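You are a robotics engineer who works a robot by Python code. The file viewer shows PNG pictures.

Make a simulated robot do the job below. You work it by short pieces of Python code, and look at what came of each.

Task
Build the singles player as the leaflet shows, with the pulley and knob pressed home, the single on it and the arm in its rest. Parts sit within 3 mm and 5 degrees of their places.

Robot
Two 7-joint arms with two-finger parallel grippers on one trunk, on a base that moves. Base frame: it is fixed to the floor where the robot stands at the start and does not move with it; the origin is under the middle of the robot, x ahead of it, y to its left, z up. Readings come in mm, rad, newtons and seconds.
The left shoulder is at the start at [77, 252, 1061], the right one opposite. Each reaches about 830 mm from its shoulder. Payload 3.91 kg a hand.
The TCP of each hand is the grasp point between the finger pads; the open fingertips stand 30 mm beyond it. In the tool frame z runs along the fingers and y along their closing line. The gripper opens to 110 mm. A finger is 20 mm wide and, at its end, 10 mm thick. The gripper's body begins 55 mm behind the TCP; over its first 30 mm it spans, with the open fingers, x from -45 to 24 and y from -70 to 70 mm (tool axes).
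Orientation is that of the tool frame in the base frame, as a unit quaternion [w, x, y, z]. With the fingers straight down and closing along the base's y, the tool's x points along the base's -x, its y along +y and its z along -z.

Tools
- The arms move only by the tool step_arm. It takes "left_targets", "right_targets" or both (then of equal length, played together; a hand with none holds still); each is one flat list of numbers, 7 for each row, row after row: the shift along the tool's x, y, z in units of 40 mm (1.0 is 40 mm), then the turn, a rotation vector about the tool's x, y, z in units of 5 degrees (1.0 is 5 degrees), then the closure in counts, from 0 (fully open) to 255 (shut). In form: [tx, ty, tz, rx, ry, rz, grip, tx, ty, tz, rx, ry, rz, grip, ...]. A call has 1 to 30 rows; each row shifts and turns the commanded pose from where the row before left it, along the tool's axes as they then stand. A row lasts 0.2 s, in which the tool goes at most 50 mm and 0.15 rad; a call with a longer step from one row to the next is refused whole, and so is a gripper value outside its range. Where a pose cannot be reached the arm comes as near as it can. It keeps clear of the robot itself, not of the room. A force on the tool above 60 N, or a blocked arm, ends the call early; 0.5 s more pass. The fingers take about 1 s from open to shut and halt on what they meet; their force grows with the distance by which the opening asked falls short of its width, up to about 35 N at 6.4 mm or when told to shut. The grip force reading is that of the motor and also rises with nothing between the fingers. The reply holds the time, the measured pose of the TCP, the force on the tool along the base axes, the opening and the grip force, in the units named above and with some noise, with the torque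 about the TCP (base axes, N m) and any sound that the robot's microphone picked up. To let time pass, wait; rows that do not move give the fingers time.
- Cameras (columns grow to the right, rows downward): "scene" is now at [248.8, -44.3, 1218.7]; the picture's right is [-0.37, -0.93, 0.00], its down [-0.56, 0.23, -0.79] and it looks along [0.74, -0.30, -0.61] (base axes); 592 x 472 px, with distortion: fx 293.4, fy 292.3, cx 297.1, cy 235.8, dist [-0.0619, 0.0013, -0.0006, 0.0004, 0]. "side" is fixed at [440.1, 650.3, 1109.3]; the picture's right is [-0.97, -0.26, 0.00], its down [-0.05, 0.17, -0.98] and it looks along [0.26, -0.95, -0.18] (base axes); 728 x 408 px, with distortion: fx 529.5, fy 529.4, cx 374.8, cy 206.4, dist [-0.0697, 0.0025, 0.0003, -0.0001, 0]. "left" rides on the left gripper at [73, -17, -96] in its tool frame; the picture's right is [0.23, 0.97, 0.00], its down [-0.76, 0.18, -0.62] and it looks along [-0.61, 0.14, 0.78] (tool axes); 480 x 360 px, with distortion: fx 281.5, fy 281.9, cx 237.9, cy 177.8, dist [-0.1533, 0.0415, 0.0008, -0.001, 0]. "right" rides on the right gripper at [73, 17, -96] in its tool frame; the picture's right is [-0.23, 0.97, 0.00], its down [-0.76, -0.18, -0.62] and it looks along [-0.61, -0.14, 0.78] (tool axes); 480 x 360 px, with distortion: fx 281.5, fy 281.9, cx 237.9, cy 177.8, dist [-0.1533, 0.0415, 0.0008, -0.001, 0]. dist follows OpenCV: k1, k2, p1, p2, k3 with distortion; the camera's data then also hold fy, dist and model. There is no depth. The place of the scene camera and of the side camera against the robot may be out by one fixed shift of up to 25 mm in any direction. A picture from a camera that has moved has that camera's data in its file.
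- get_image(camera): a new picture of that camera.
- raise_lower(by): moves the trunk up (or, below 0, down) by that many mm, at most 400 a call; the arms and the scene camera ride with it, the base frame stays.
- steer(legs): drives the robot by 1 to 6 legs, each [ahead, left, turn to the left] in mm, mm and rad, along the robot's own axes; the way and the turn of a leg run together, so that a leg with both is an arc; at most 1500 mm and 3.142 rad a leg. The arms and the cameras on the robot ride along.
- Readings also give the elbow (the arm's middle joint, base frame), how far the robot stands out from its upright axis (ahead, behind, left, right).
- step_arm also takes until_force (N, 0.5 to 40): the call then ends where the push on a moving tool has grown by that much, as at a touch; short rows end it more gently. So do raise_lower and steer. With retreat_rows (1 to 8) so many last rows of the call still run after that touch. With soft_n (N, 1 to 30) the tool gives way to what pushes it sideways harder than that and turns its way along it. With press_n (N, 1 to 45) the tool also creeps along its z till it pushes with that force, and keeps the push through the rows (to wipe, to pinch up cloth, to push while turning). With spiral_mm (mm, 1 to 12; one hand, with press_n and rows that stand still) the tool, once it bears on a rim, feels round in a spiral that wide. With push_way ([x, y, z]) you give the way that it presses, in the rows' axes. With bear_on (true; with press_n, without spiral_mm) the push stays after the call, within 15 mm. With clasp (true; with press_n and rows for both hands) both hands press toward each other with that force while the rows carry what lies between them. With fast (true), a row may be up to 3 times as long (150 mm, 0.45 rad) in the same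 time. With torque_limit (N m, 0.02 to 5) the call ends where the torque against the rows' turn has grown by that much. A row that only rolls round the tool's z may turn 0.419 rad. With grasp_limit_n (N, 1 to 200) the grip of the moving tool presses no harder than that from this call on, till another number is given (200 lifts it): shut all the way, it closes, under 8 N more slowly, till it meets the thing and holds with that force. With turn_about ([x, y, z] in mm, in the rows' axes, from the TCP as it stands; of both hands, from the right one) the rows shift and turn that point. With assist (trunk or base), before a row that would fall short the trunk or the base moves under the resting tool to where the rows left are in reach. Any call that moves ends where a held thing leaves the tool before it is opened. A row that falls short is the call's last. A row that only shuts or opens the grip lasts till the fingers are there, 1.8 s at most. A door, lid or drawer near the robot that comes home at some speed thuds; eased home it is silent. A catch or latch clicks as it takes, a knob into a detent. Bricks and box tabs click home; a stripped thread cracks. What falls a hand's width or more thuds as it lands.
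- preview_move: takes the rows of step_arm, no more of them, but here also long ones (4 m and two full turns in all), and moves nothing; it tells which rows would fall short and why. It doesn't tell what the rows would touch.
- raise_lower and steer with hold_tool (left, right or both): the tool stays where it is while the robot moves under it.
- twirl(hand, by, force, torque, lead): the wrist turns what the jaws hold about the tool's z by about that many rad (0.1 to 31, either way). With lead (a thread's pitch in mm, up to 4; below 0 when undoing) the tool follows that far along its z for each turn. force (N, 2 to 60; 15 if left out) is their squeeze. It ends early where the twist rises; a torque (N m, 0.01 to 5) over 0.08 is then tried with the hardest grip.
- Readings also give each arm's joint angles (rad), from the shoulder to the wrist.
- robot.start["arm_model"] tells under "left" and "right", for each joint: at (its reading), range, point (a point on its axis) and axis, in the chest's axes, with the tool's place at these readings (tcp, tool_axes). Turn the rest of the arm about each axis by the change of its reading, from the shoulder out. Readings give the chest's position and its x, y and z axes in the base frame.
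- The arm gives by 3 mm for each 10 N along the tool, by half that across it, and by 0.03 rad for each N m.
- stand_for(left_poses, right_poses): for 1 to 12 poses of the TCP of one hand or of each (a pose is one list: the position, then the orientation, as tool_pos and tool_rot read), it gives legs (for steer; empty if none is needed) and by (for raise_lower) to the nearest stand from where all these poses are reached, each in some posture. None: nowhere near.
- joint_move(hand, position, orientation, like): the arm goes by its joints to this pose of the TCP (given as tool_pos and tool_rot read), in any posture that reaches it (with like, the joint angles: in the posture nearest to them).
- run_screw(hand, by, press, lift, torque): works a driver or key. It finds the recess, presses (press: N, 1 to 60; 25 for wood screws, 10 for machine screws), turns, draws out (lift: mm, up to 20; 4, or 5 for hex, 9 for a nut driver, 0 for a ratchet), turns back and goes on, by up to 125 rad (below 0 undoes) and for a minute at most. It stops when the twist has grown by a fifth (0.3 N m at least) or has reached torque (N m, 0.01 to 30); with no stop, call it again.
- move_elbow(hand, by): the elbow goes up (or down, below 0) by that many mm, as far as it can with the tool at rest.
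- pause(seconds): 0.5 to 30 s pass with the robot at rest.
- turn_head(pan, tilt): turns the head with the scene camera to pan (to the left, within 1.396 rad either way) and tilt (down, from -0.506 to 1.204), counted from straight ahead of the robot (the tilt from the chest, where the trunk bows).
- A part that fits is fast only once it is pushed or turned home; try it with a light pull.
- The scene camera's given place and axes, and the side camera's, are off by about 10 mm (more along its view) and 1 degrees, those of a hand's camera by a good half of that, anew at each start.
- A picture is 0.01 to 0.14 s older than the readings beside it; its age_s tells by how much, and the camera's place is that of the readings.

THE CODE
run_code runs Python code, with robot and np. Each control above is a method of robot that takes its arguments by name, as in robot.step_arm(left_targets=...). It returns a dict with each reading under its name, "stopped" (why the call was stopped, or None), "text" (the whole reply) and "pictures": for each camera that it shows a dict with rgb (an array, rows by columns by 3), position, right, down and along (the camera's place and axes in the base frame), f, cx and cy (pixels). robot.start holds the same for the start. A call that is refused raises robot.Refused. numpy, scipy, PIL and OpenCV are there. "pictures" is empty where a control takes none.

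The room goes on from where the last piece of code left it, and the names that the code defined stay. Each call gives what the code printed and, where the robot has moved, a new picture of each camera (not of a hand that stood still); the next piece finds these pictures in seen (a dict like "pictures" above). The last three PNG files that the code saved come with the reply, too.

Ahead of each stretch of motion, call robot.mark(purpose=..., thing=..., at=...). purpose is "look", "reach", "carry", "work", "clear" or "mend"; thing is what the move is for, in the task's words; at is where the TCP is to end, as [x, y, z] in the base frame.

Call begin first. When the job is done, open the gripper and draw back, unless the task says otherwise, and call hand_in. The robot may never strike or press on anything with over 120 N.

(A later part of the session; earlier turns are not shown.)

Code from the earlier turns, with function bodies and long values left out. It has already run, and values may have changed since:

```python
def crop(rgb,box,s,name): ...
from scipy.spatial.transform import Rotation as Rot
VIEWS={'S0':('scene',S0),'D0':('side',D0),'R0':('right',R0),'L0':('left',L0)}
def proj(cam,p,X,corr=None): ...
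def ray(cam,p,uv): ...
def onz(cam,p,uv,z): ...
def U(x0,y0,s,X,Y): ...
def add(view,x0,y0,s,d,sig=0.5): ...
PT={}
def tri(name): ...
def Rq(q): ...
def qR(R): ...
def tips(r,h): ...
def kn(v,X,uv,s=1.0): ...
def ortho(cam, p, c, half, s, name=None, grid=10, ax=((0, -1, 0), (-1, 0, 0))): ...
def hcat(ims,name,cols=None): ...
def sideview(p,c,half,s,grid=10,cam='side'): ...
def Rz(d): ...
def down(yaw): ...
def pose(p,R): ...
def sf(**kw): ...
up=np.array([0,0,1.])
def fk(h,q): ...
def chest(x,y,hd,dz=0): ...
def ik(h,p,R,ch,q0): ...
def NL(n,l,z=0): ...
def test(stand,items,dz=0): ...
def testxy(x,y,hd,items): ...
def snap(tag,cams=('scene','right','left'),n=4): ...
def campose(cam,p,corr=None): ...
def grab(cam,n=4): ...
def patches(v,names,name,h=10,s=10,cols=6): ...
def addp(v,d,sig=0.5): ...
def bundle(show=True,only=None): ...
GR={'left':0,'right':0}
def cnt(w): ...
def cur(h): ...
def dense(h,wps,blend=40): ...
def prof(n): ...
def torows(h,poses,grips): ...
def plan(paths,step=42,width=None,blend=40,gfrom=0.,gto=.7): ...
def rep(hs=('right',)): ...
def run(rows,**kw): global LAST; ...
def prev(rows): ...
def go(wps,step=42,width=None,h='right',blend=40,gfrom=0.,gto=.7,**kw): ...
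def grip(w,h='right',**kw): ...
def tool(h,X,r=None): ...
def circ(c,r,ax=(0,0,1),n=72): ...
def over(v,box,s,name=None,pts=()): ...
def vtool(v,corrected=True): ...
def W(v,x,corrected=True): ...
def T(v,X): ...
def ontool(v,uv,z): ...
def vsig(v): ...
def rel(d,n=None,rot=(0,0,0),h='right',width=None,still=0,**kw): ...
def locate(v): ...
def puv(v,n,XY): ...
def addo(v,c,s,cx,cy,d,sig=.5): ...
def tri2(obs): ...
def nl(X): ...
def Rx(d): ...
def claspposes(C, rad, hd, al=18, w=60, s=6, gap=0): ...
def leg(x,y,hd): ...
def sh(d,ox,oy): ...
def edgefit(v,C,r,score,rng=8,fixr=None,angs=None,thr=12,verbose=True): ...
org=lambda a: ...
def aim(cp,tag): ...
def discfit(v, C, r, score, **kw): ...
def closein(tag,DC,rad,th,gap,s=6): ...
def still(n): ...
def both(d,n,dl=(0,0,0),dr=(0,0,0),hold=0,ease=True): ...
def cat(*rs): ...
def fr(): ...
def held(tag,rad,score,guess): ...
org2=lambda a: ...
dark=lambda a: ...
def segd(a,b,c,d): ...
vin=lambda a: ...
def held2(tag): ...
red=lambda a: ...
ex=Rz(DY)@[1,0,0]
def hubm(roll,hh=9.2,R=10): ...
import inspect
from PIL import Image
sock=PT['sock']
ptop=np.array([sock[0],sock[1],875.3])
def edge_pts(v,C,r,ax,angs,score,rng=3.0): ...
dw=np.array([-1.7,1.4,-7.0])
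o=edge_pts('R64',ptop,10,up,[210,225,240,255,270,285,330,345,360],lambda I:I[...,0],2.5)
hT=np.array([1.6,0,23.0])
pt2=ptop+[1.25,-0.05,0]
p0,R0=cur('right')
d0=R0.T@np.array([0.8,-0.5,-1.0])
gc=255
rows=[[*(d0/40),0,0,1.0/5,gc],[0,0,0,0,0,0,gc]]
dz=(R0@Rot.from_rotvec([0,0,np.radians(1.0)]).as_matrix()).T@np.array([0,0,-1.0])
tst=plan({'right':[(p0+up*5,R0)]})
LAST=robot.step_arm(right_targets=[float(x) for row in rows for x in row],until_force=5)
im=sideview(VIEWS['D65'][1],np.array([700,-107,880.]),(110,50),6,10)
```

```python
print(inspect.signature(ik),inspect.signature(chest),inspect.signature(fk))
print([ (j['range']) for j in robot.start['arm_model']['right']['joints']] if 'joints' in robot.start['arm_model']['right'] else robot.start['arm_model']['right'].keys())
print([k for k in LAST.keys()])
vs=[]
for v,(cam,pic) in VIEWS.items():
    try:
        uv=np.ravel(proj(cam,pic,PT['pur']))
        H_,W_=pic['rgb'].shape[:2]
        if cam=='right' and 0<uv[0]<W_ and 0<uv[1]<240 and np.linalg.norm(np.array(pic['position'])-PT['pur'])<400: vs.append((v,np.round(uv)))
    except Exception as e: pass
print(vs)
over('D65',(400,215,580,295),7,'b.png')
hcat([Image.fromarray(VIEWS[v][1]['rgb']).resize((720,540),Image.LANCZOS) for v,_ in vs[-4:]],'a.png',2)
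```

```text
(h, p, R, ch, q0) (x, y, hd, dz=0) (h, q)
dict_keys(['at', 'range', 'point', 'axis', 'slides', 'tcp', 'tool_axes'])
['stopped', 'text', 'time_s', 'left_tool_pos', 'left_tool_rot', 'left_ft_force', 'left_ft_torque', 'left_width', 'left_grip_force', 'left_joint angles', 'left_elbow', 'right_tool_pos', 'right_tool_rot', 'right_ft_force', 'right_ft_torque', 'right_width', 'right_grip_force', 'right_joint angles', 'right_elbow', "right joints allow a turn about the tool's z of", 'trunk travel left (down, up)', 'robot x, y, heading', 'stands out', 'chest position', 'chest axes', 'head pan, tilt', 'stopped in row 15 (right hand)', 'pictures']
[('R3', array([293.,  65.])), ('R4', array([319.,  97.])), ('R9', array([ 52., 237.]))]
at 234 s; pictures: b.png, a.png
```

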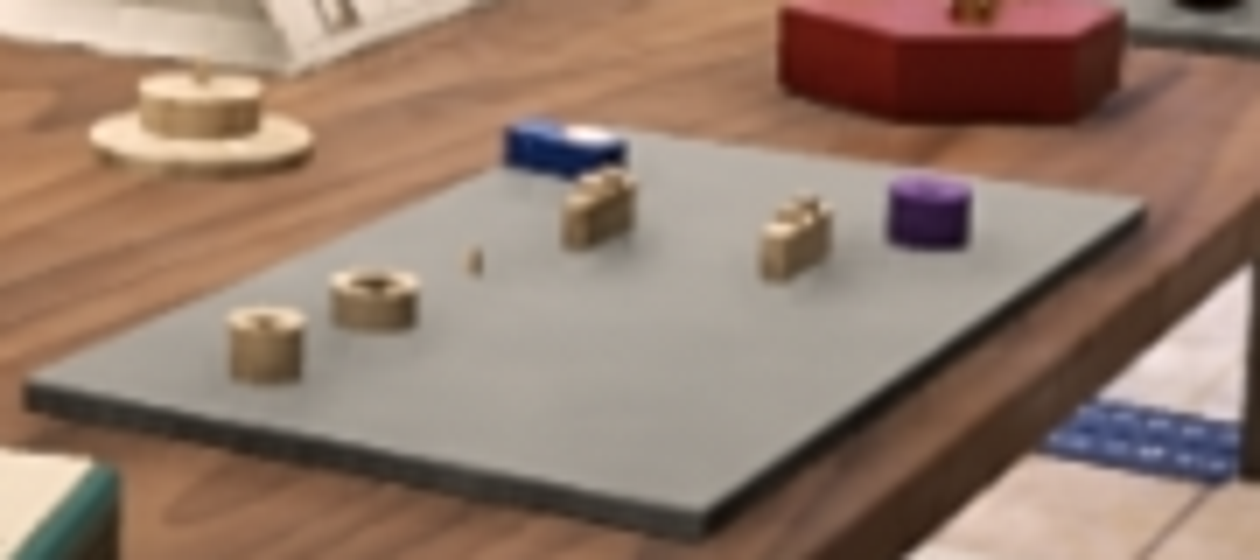

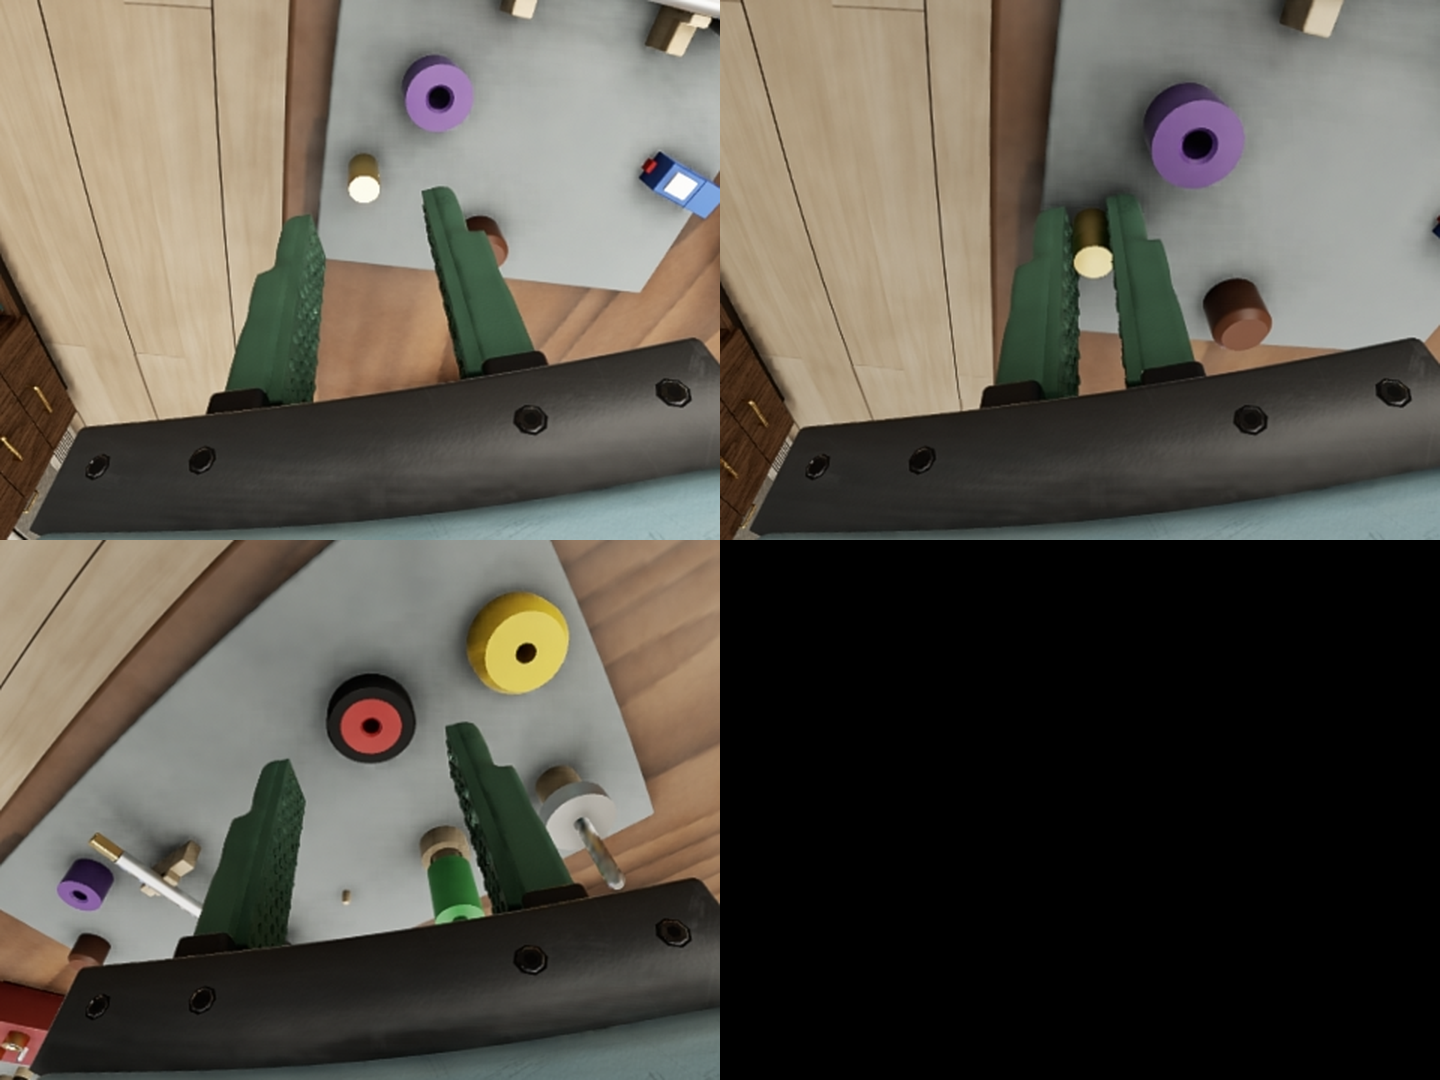

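```python
print(robot.start['arm_model']['right']['range'])
def Ry(d): return Rot.from_rotvec([0,np.radians(d),0]).as_matrix()
TH=50
HUB=np.array([751.3,-111.3,884.3])
Rpl=down(-4.65)@Ry(-(90-TH))
axp=np.array([PT['pur'][0],PT['pur'][1],801.])
def longrows(wps,g_=150):
    p,R=cur('right'); out=[]
    for q,Q in wps:
        out+=[*(R.T@(q-p)/40),*(np.degrees(Rot.from_matrix(R.T@Q).as_rotvec())/5),g_]; p,R=q,Q
    return [float(x) for x in out]
p0,R0=cur('right')
for psi in (-21,-50,-70,-90,-111,-135,-160,-180,-201,-230):
    Rp=down(psi)@Ry(TH); Pp=axp-23*Rp[:,2]
    Rm=down((psi-5)/2)@Ry(TH/2)
    wps=[(p0+up*50,R0),(np.array([580,-350,930.]),Rm),(Pp+up*45,Rp),(Pp,Rp),(Pp+up*70,Rp),(np.array([560,-350,940.]),down((psi-5)/2)@Ry(5)),(HUB+55*ex-23*Rpl[:,2]+up*50,Rpl),(HUB+55*ex-23*Rpl[:,2],Rpl),(HUB+21*ex-23*Rpl[:,2],Rpl)]
    try:
        t=robot.preview_move(right_targets=longrows(wps))
        print(psi,t['text'][:600])
    except robot.Refused as e: print(psi,e)
```

```text
[[-1.15192, 2.96706], [-0.40143, 2.56563], [-2.56563, 2.56563], [0.03491, 2.51327], [-2.86234, 2.86234], [-2.00713, 2.00713], [-3.00197, 3.00197]]
-21 every row is in reach
-50 every row is in reach
-70 every row is in reach
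-90 every row is in reach
-111 every row is in reach
-135 every row is in reach
-160 every row is in reach
-180 every row is in reach
-201 every row is in reach
-230 right hand would fall short: row 3, 4, 5, 6 (row 3: joint 2, 4, 5 at its end (1 is at the shoulder); short by 17.0 mm and 0.14 rad; another posture of the arm reaches the last pose; with assist the robot looks for a place from which the rows are in reach)
at 234 s; pictures: scene, side
```

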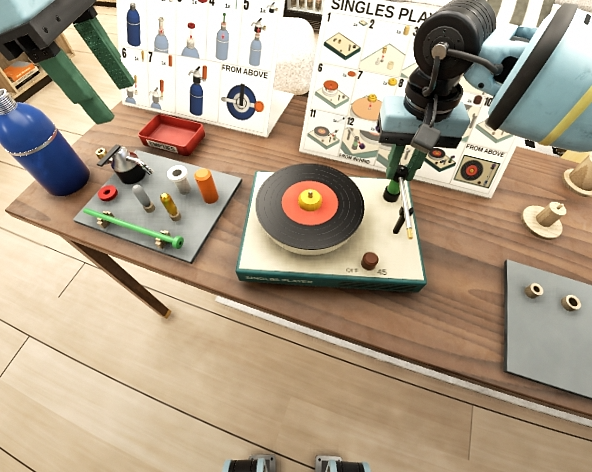

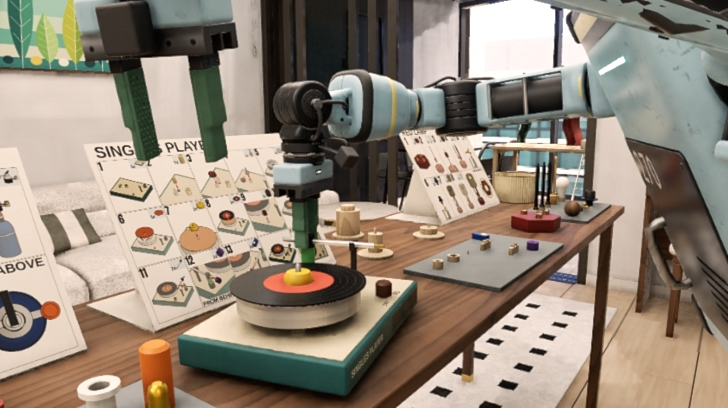

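```python
cam,pic=VIEWS['D65']
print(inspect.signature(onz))
for uv in (U(400,215,7,780,88),U(400,215,7,905,118),U(400,215,7,1065,120),U(400,215,7,1118,92),(347,238),(376,256),(429,238)):
    print(uv,onz(cam,pic,uv,781))
ch=(np.array(LAST['chest position']),np.array(LAST['chest axes']).reshape(3,3).T)
c2=chest(181.5,66.3,-0.032); print(c2,ch)
q=np.array(LAST['right_joint angles'])
print(ik('right',p0,R0,c2,q))
np.set_printoptions(precision=2)
for psi in (-5,-21,-35,-50,-70,-90,-111,-135):
    Rp=down(psi)@Ry(TH); Pp=axp-23*Rp[:,2]
    print(psi,ik('right',Pp,Rp,c2,np.array([1.68,1.7,-1.65,1.65,-1.23,1.07,-2.4])))
np.set_printoptions(precision=1)
```

```text
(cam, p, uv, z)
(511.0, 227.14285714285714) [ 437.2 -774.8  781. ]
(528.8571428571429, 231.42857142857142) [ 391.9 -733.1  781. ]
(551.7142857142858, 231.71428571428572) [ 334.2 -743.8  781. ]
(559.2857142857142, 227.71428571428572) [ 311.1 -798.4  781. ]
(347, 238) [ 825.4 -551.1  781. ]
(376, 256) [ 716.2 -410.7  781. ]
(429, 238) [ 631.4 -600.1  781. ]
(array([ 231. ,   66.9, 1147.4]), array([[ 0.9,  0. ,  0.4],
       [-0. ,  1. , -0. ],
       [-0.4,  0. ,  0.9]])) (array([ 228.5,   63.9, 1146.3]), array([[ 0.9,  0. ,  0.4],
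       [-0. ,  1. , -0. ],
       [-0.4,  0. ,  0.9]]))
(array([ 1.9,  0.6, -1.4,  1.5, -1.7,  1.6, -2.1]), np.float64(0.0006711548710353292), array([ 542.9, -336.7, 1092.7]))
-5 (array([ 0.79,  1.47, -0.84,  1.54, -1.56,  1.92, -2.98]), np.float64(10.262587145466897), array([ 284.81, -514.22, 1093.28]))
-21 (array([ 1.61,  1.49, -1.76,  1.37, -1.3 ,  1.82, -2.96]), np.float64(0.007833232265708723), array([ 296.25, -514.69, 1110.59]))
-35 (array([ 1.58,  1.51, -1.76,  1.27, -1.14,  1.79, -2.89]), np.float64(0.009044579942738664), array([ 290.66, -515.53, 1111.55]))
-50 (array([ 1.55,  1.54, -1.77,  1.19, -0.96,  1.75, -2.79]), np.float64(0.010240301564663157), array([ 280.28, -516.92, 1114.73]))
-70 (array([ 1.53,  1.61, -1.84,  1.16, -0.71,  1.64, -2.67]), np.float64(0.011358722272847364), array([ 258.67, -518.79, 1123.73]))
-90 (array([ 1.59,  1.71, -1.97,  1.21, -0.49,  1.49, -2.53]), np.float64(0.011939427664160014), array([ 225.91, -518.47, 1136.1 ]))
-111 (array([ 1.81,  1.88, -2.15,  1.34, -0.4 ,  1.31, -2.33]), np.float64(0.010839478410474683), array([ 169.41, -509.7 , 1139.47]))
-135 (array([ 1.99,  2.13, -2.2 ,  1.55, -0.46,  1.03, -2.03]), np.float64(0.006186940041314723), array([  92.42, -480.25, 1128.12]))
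at 234 s; pictures: none, as the robot has not moved
```

```python
psi=-70
Rp=down(psi)@Ry(TH); Pp=axp-23*Rp[:,2]
ortho(*VIEWS['R3'],np.array([405,-515,803.5]),50,8,'a.png',10)
Pre=Pp-28*Rp[:,2]+up*8
wps=[(p0+up*45,R0),(np.array([690,-200,965.]),down(-15)@Ry(8)),(Pre+up*55-25*Rp[:,2]+np.array([25,35,0]),Rp),(Pre,Rp)]
rows=plan({'right':wps},step=42,blend=40,width={'right':40})
prev(rows)
```

```text
19 rows: every row is in reach
at 234 s; pictures: scene, side, a.png
```

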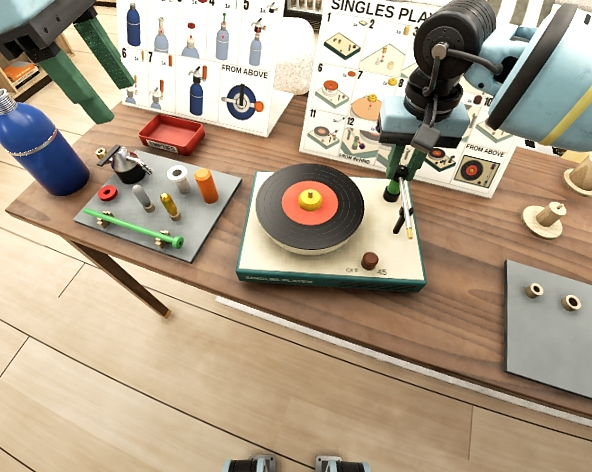

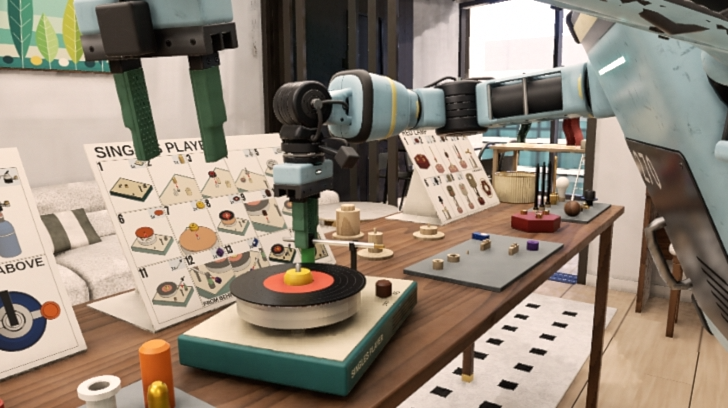

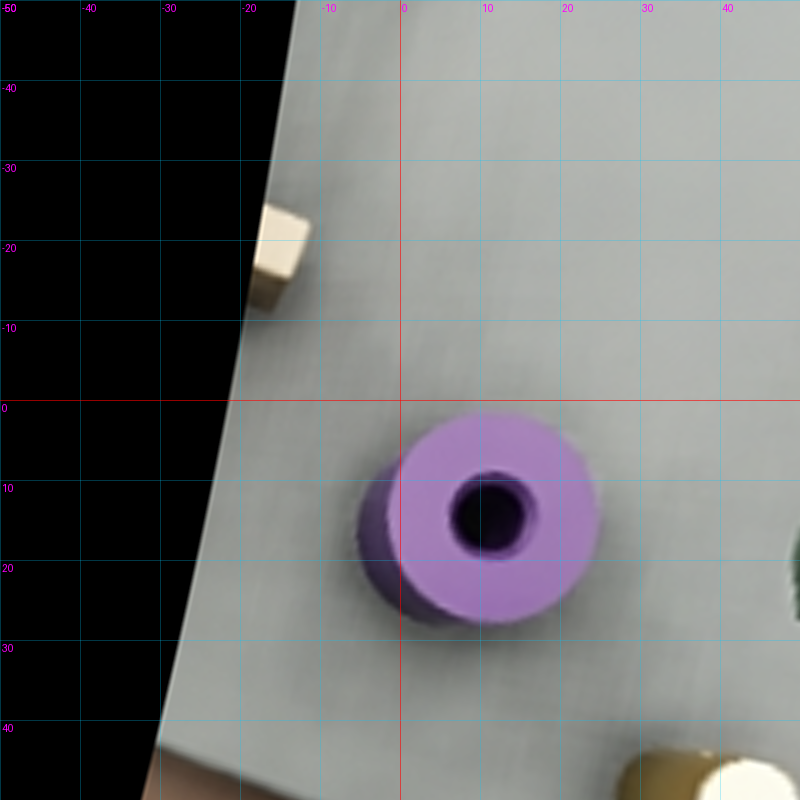

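```python
robot.mark(purpose='clear',thing='tone arm',at=(p0+up*45).tolist())
grip(40)
snap(66,('right','side'))
p0,R0=cur('right')
robot.mark(purpose='reach',thing='counterweight',at=Pp.tolist())
wps=[(p0+up*55,R0),(np.array([690,-200,975.]),down(-15)@Ry(8)),(Pre+up*55-25*Rp[:,2]+np.array([25,35,0]),Rp),(Pre,Rp)]
rows=plan({'right':wps},step=42,blend=25,width={'right':40})
r=run(rows)
robot.pause(seconds=0.5)
snap(67,('right','side','scene'))
VIEWS['S67'][1]['_v']=VIEWS['S46'][1]['_v']
im=sideview(VIEWS['D67'][1],np.array([700,-107,880.]),(110,50),6,10)
im.save('b.png') if hasattr(im,'save') else Image.fromarray(im).save('b.png')
over('R67',(150,40,350,240),5,'a.png',list(circ(PT['pur'],13,n=36))+list(circ(PT['pur']-20*up,13,n=36)))
over('S67',(370,150,440,250),10,'c.png')
```

```text
right [ 752.6 -111.7  910. ] rpy [-0.2 -0.1 -6. ] F [0.3, 0.5, -0.9] T [0.03, -0.05, 0.01] w 39.9 g 0.0 q [1.87, 0.51, -1.44, 1.44, -1.72, 1.61, -2.14]
t 235.2 stopped None ['left_mean force: [0.1, 0.07, -0.2]', 'right_mean force: [-0.06, -0.02, 0.52]']
right [ 403.4 -560.2  840.1] rpy [ -0.2  50.2 -70.2] F [-0.6, 0.0, -0.2] T [0.0, 0.03, 0.01] w 39.9 g 0.0 q [1.3, 1.56, -1.49, 1.07, -0.77, 1.77, -2.64]
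t 239.3 stopped None []
at 240 s; pictures: scene, right, side, b.png, a.png, c.png
```

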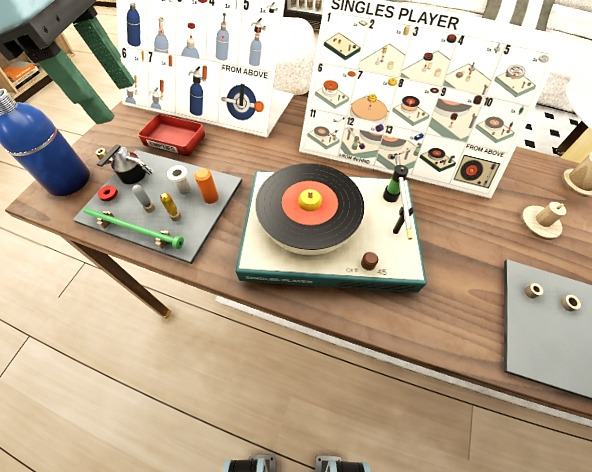

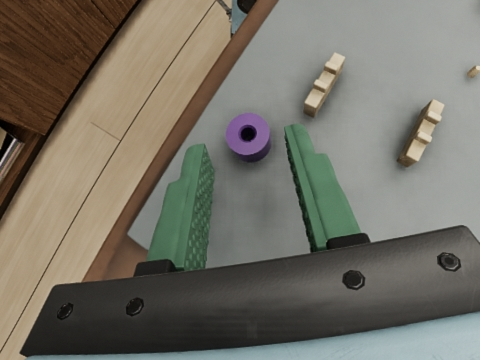

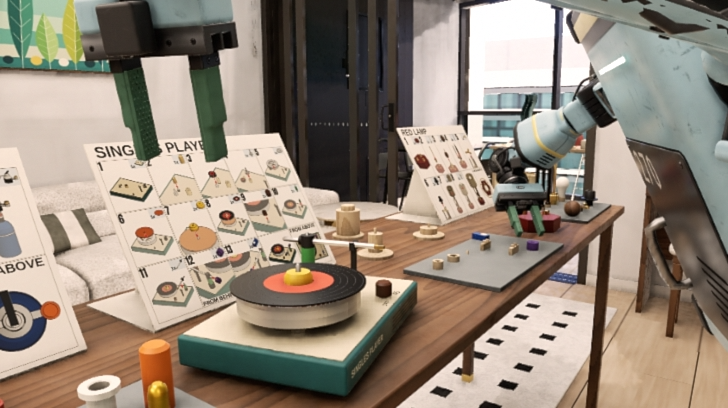

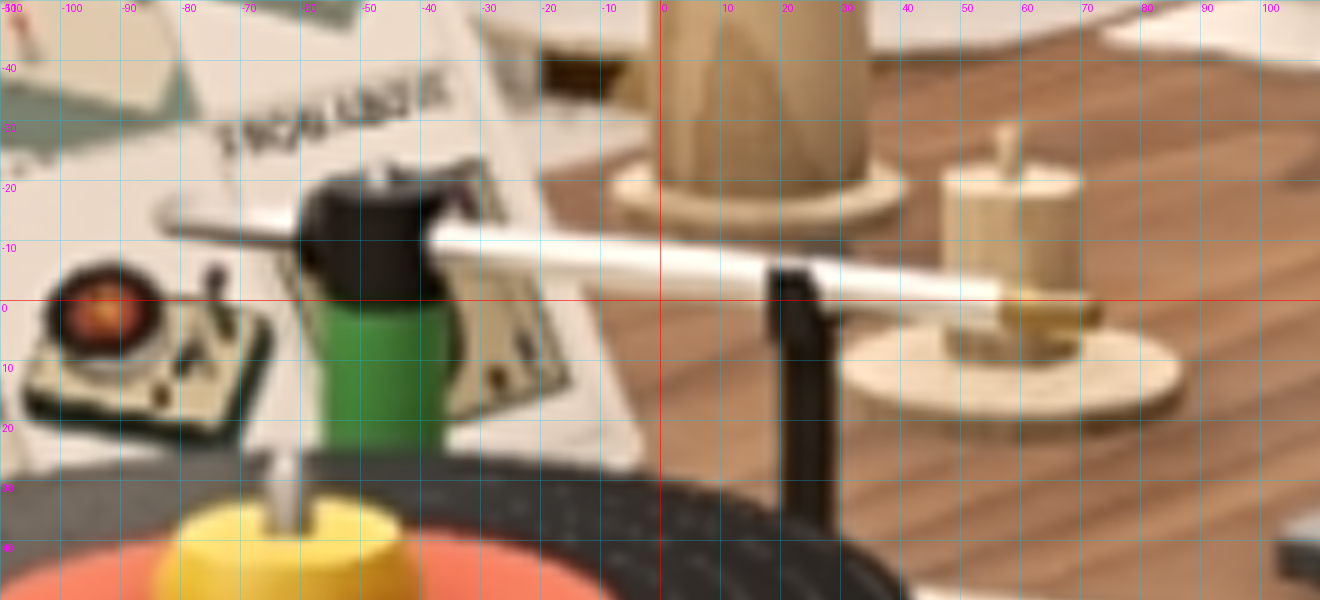

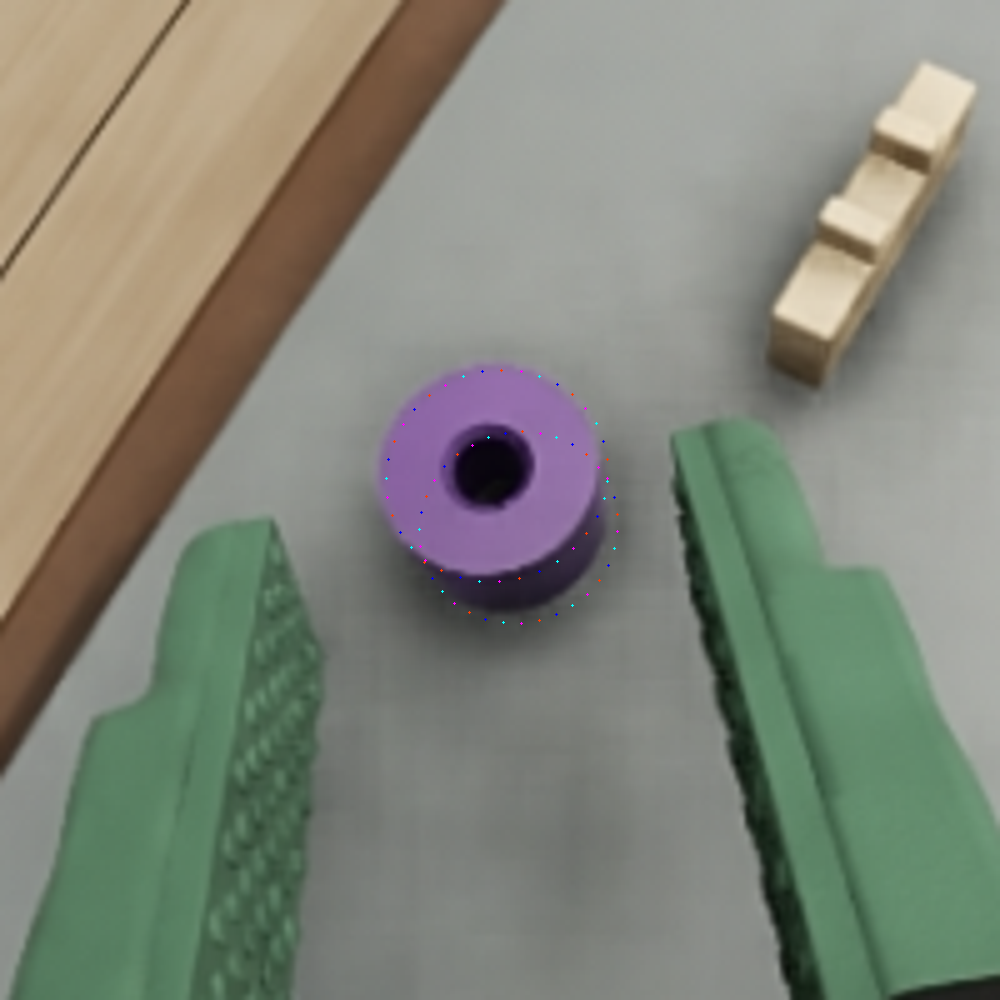

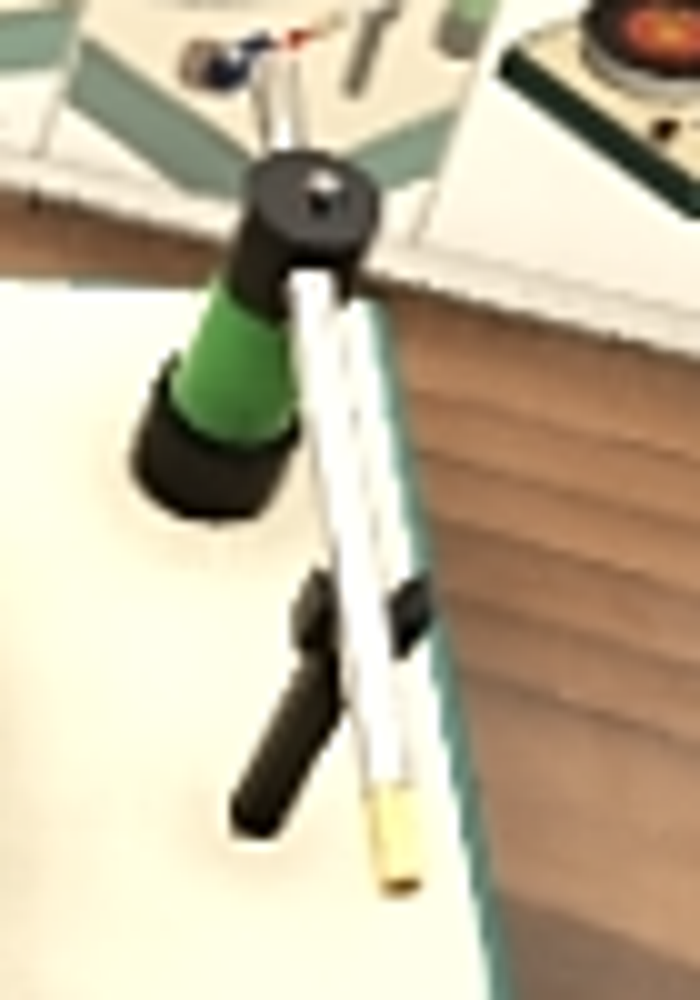

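```python
patches('R67',['pur','peg'],'a.png',25,8,2)
o=edge_pts('R67',PT['pur'],13,up,list(range(160,400,15)),lambda I:I[...,1],3.0)
A_=np.array([[d_[0],d_[1],1] for t,q,g_,d_ in o]); b_=np.array([q for t,q,g_,d_ in o]); s_=np.linalg.lstsq(A_,b_,rcond=None)[0]; print(np.round(s_,2).tolist(),np.round(A_@s_-b_,1))
pts=[]
for y_ in (-30,-20,20,30):
    for x_ in (-10,10):
        pts.append(W('R67',np.array([x_,y_,30.])))
pts+=list(circ(PT['pur'],13,n=12))+list(circ(PT['pur']-20*up,13,n=12))
over('D67',(500,205,560,260),16,'b.png',pts)
print(vtool('R67')[0],cur('right')[0],Pre)
```

```text
[-1.44, 0.39, 12.97] [ 0.1  0.   0.   0.4 -0.1 -0.1 -0.1 -0.2 -0.3  0.1  0.1  0.   0.2  0.2  0.4 -0.7]
[ 401.8 -560.7  839.7] [ 403.4 -560.2  840.1] [ 403.5 -562.4  841.8]
at 240 s; pictures: a.png, b.png
```

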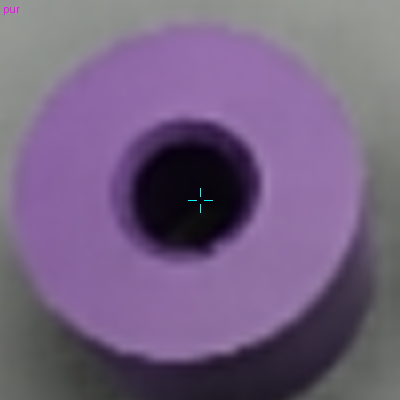

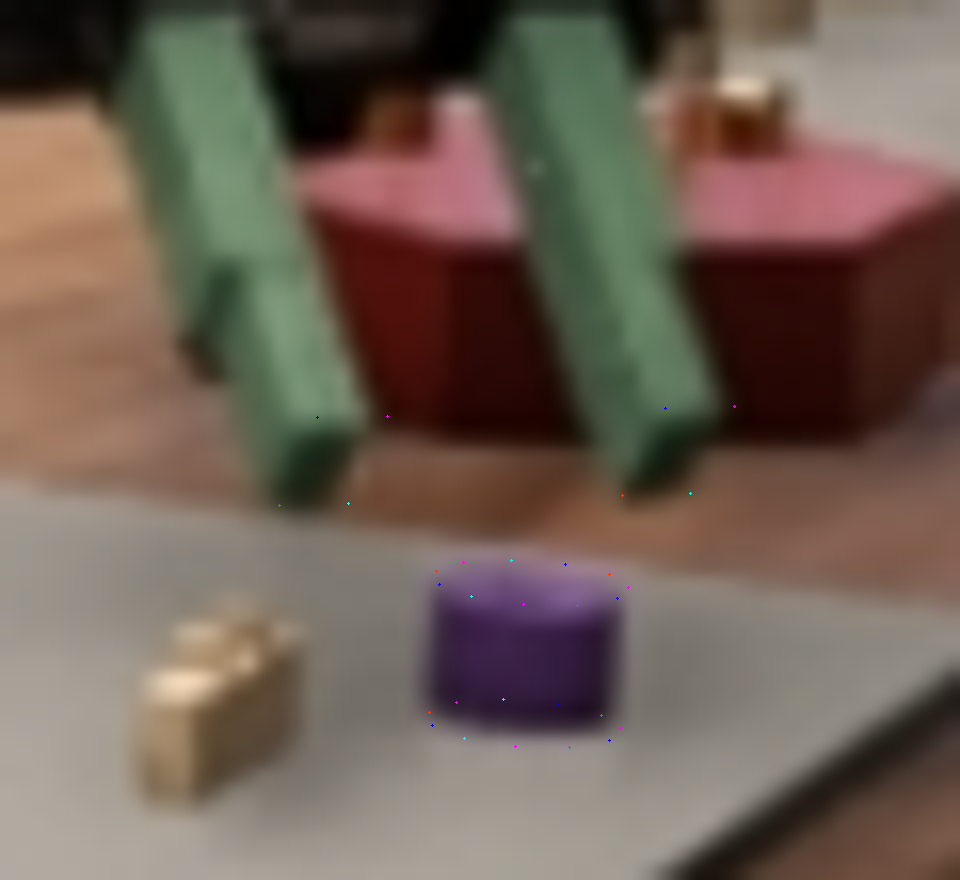

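```python
wc=PT['pur']+np.array([-1.44,0.39,0])
pv,Rv=vtool('R67'); p0,R0=cur('right')
tgt=np.array([wc[0],wc[1],801.3])-23*Rv[:,2]
dw=tgt-pv; print(dw)
rel(R0.T@dw,n=7,until_force=4)
robot.pause(seconds=0.5)
snap(68,('right','side'))
o=edge_pts('R68',PT['pur'],13,up,list(range(160,400,15)),lambda I:I[...,1],3.0)
A_=np.array([[d_[0],d_[1],1] for t,q,g_,d_ in o]); b_=np.array([q for t,q,g_,d_ in o]); s_=np.linalg.lstsq(A_,b_,rcond=None)[0]; print(np.round(s_,2).tolist(),np.round(A_@s_-b_,1))
wc=PT['pur']+np.array([s_[0],s_[1],0])
print(T('R68',wc),T('R68',wc-4.6*up),W('R68',np.array([-10,20,30.])))
over('R68',(150,40,350,240),5,'a.png',list(circ(wc,13,n=36))+list(circ(wc-20*up,13,n=36)))
pts=[]
for y_ in (-30,-20,20,30):
    for x_ in (-10,10):
        pts.append(W('R68',np.array([x_,y_,30.])))
over('D68',(500,205,560,260),16,'b.png',pts)
```

```text
[ -7.   18.9 -23.7]
right [ 396.4 -543.8  817.1] rpy [ -0.   50.1 -70.1] F [-0.7, 0.0, 1.6] T [0.05, -0.01, 0.0] w 39.9 g 0.0 q [1.25, 1.57, -1.52, 1.14, -0.73, 1.67, -2.64]
t 241.6 stopped None []
[-0.29, 1.56, 12.77] [ 0.   0.1  0.1  0.1  0.2 -0.5 -0.4  0.2  0.3  0.   0.1  0.2 -0.1 -0.3  0.3 -0.2]
[ 4.9  0.4 21.8] [ 1.4  0.4 24.7] [ 409.4 -520.5  789.1]
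at 242 s; pictures: scene, right, side, a.png, b.png
```

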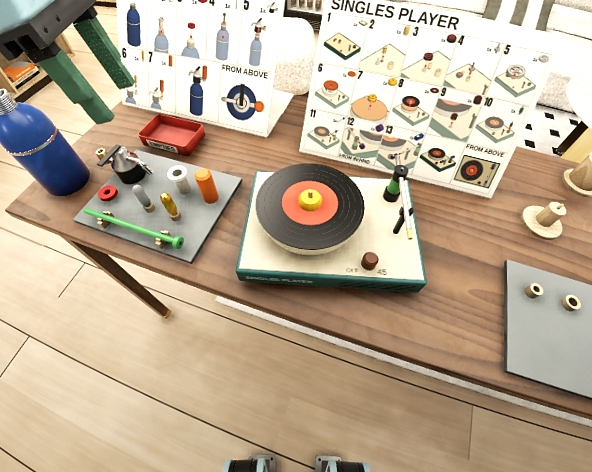

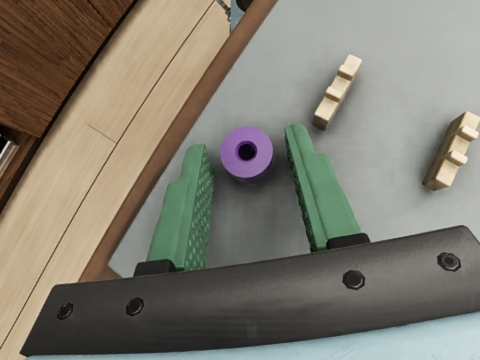

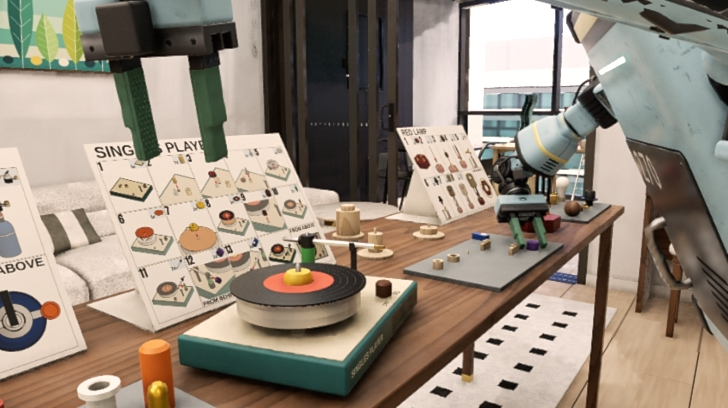

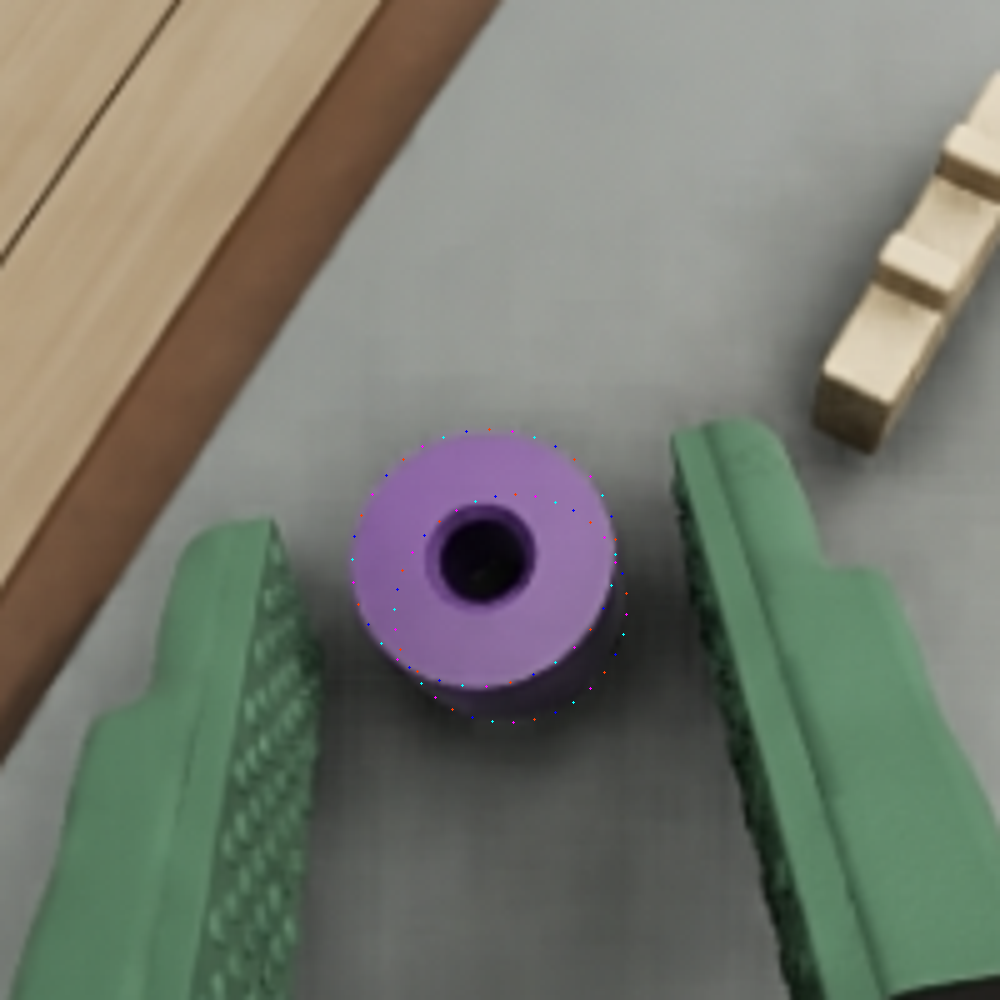

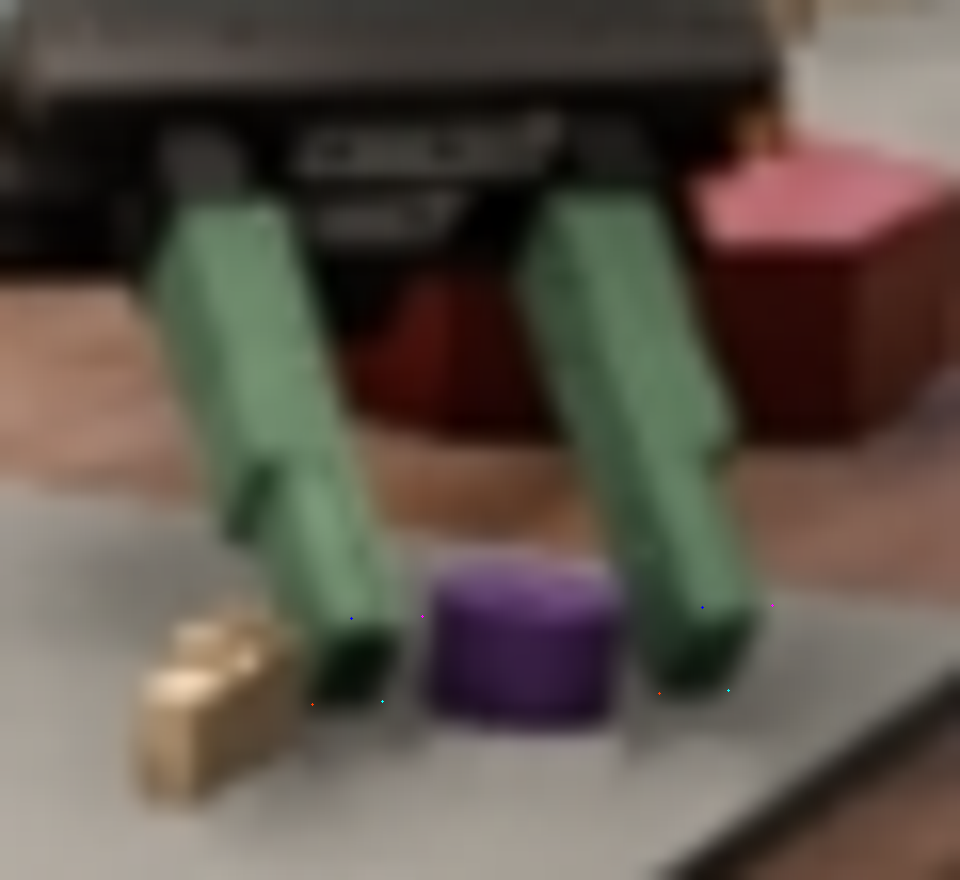

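```python
hdir=np.array([np.cos(np.radians(TH)),0,np.sin(np.radians(TH))])
rel(hdir*4.0,n=2,width=34)
grip(0)
snap(69,('right','side'))
def fitw(v,C,ax,angs):
    o=edge_pts(v,C,13,ax,angs,lambda I:I[...,1],3.0)
    A_=np.array([[*d_,1] for t,q,g_,d_ in o]); b_=np.array([q for t,q,g_,d_ in o]); s_=np.linalg.lstsq(A_,b_,rcond=1e-6)[0]; print(np.round(s_,2).tolist(),np.round(A_@s_-b_,1)); return C+s_[:3],s_[3]
wc,rr=fitw('R69',PT['pur']-1.5*up,up,list(range(210,350,15)))
print(T('R69',wc))
over('R69',(197,110,297,210),10,'a.png',list(circ(wc,13,n=36))+list(circ(wc,5,n=18))+list(circ(wc-18*up,13,n=36)))
print(VIEWS['R69'][1]['rgb'].shape, vtool('R69')[1].T@up)
```

```text
right [ 396.5 -538.7  816.8] rpy [  0.2  50.1 -70. ] F [0.2, 0.2, 3.0] T [0.07, -0.01, -0.02] w 34.0 g 0.0 q [1.25, 1.58, -1.52, 1.16, -0.73, 1.66, -2.63]
t 242.9 stopped None []
right [ 396.4 -538.8  816.7] rpy [  0.2  50.3 -70. ] F [-0.6, 0.8, 4.7] T [0.02, -0.01, 0.04] w 25.0 g 26.8 q [1.25, 1.57, -1.52, 1.16, -0.73, 1.66, -2.64]
t 243.5 stopped None ['left_mean force: [0.02, 0.37, 0.08]', 'right_mean force: [0.09, -0.01, 4.26]']
[0.45, -1.78, 0.0, 15.31] [ 1.4 -0.1 -1.6 -1.6  1.1  1.   0.2  0.3  0.2 -0.8]
[-0.3 -0.1 17.9]
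(360, 480, 3) [ 0.8  0.  -0.6]
at 244 s; pictures: scene, right, side, a.png
```

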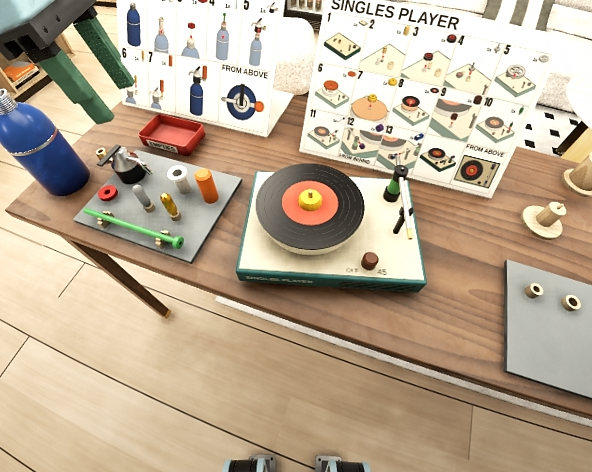

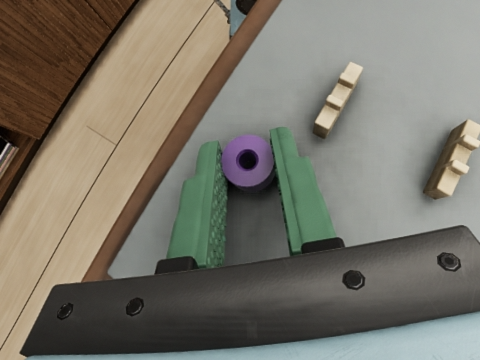

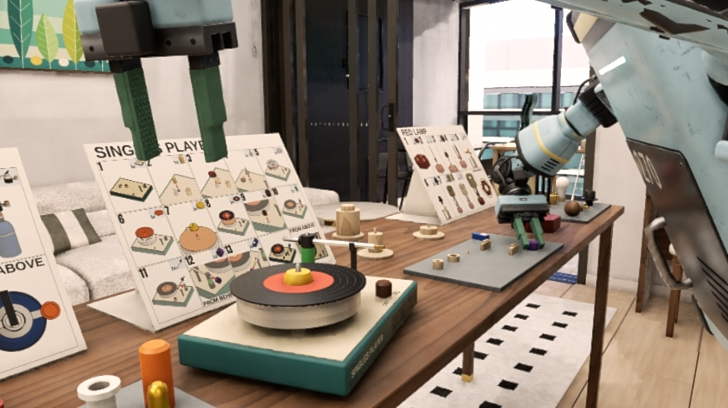

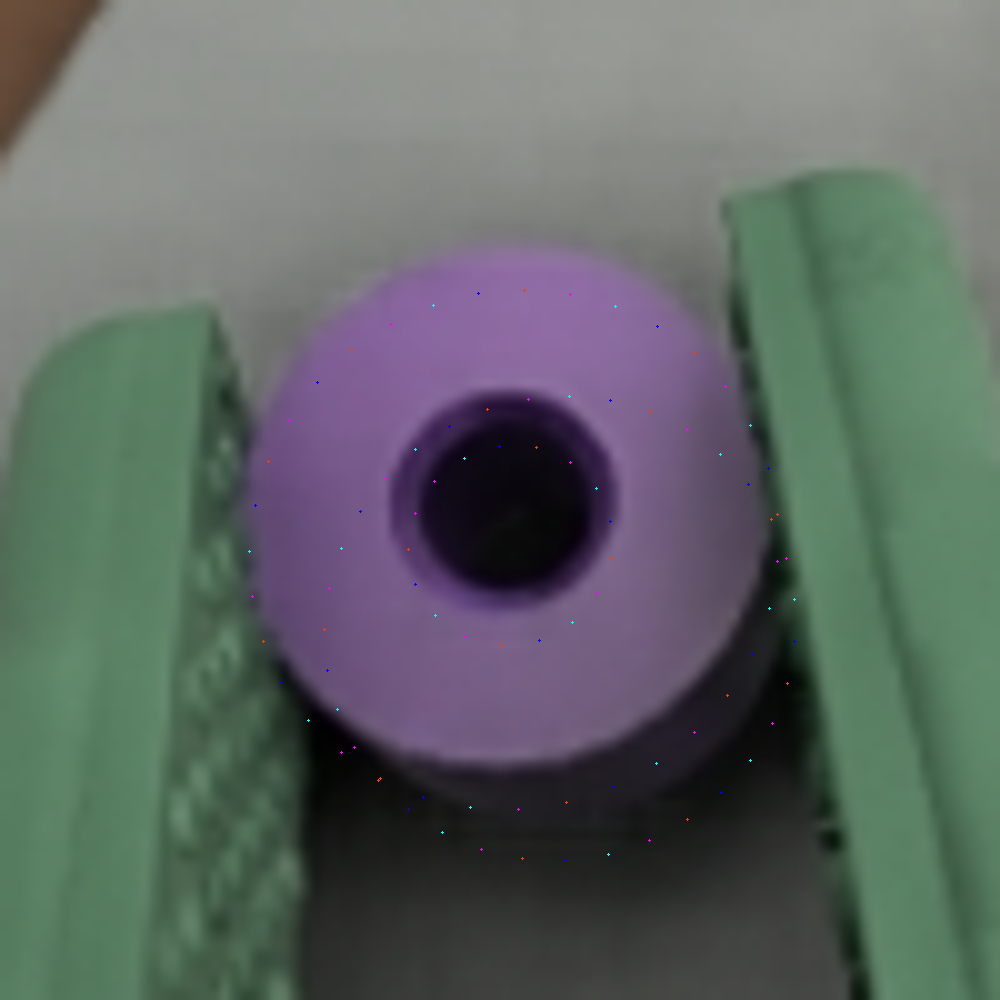

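```python
wc=onz(*VIEWS['R69'],U(197,110,10,506,503),803.5)
wc,rr=fitw('R69',wc,up,list(range(225,345,15))+list(range(45,165,15)))
camp=W('R69',np.array([73,17,-96.]))
wc2=camp+(wc-camp)*13/rr
wT=T('R69',wc2); aT=vtool('R69')[1].T@up
print(wc2,wT,np.round(aT,3).tolist())
hcat([over('R66',(205,120,295,240),6),over('D67',(275,228,315,258),18),over('D67',(345,232,385,262),18),over('S67',(388,148,418,188),18),over('S67',(395,205,425,245),18)],'a.png',3)
```

```text
[0.13, 0.14, 0.0, 13.25] [-1.1  0.6 -1.8  1.1  1.1  0.1  0.  -0.3 -0.3 -0.3 -0.3  0.1  0.2  0.2  0.3  0.4]
[ 390.6 -525.7  805.9] [ 1.9  0.4 18.2] [0.769, 0.001, -0.639]
at 244 s; pictures: none, as the robot has not moved
```

```python
def fitw(v,C,ax,angs,sc=lambda I:I[...,2]-I[...,1],r_=13,rng=2.0):
    o=edge_pts(v,C,r_,ax,angs,sc,rng)
    A_=np.array([[*d_,1] for t,q,g_,d_ in o]); b_=np.array([q for t,q,g_,d_ in o]); s_=np.linalg.lstsq(A_,b_,rcond=1e-6)[0]; print(np.round(s_,2).tolist(),np.round(A_@s_-b_,1)); return C+s_[:3],s_[3]
wc=onz(*VIEWS['R69'],U(197,110,10,506,503),803.5)
wc1,rr=fitw('R69',wc,up,list(range(255,345,15))+list(range(45,180,15)),sc=lambda I:I[...,1])
wc3,r3=fitw('R69',wc,up,list(range(0,360,15)),sc=lambda I:I[...,2],r_=5.6,rng=0.8)
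for w_,s_ in ((wc1,13/rr),(wc3,13/rr),(wc3,1)):
    print(T('R69',camp+(w_-camp)*s_))
ims=[over('R66',(205,120,295,240),6),over('D67',(275,228,315,258),18),over('D67',(345,232,385,262),18),over('S67',(388,148,418,188),18),over('S67',(395,205,425,245),18)]
print([type(i) for i in ims])
sheet=Image.new('RGB',(1980,1260))
for i_,xy in zip(ims,[(0,0),(540,0),(1260,0),(540,540),(1260,540)]):
    sheet.paste(i_ if hasattr(i_,'save') else Image.fromarray(i_),xy)
sheet.save('d.png')
```

```text
[-0.36, -0.28, 0.0, 12.93] [-0.   0.4  0.6 -0.3 -0.2 -0.4  0.2  0.  -0.1  0.2  0.2 -0.  -0.1 -0.2 -0.2]
[-0.21, 0.28, 0.0, 5.49] [-0.2 -0.2 -0.2 -0.3  0.5  0.4  0.3 -0.2 -0.1 -0.2 -0.1 -0.1 -0.1 -0.1 -0.   0.1  0.1  0.1  0.1  0.1  0.1 -0.   0.  -0.1]
[-0.  -0.6 20.9]
[ 0.3 -0.3 21.2]
[ 0.7 -0.2 20.6]
[<class 'PIL.Image.Image'>, <class 'PIL.Image.Image'>, <class 'PIL.Image.Image'>, <class 'PIL.Image.Image'>, <class 'PIL.Image.Image'>]
at 244 s; pictures: d.png
```

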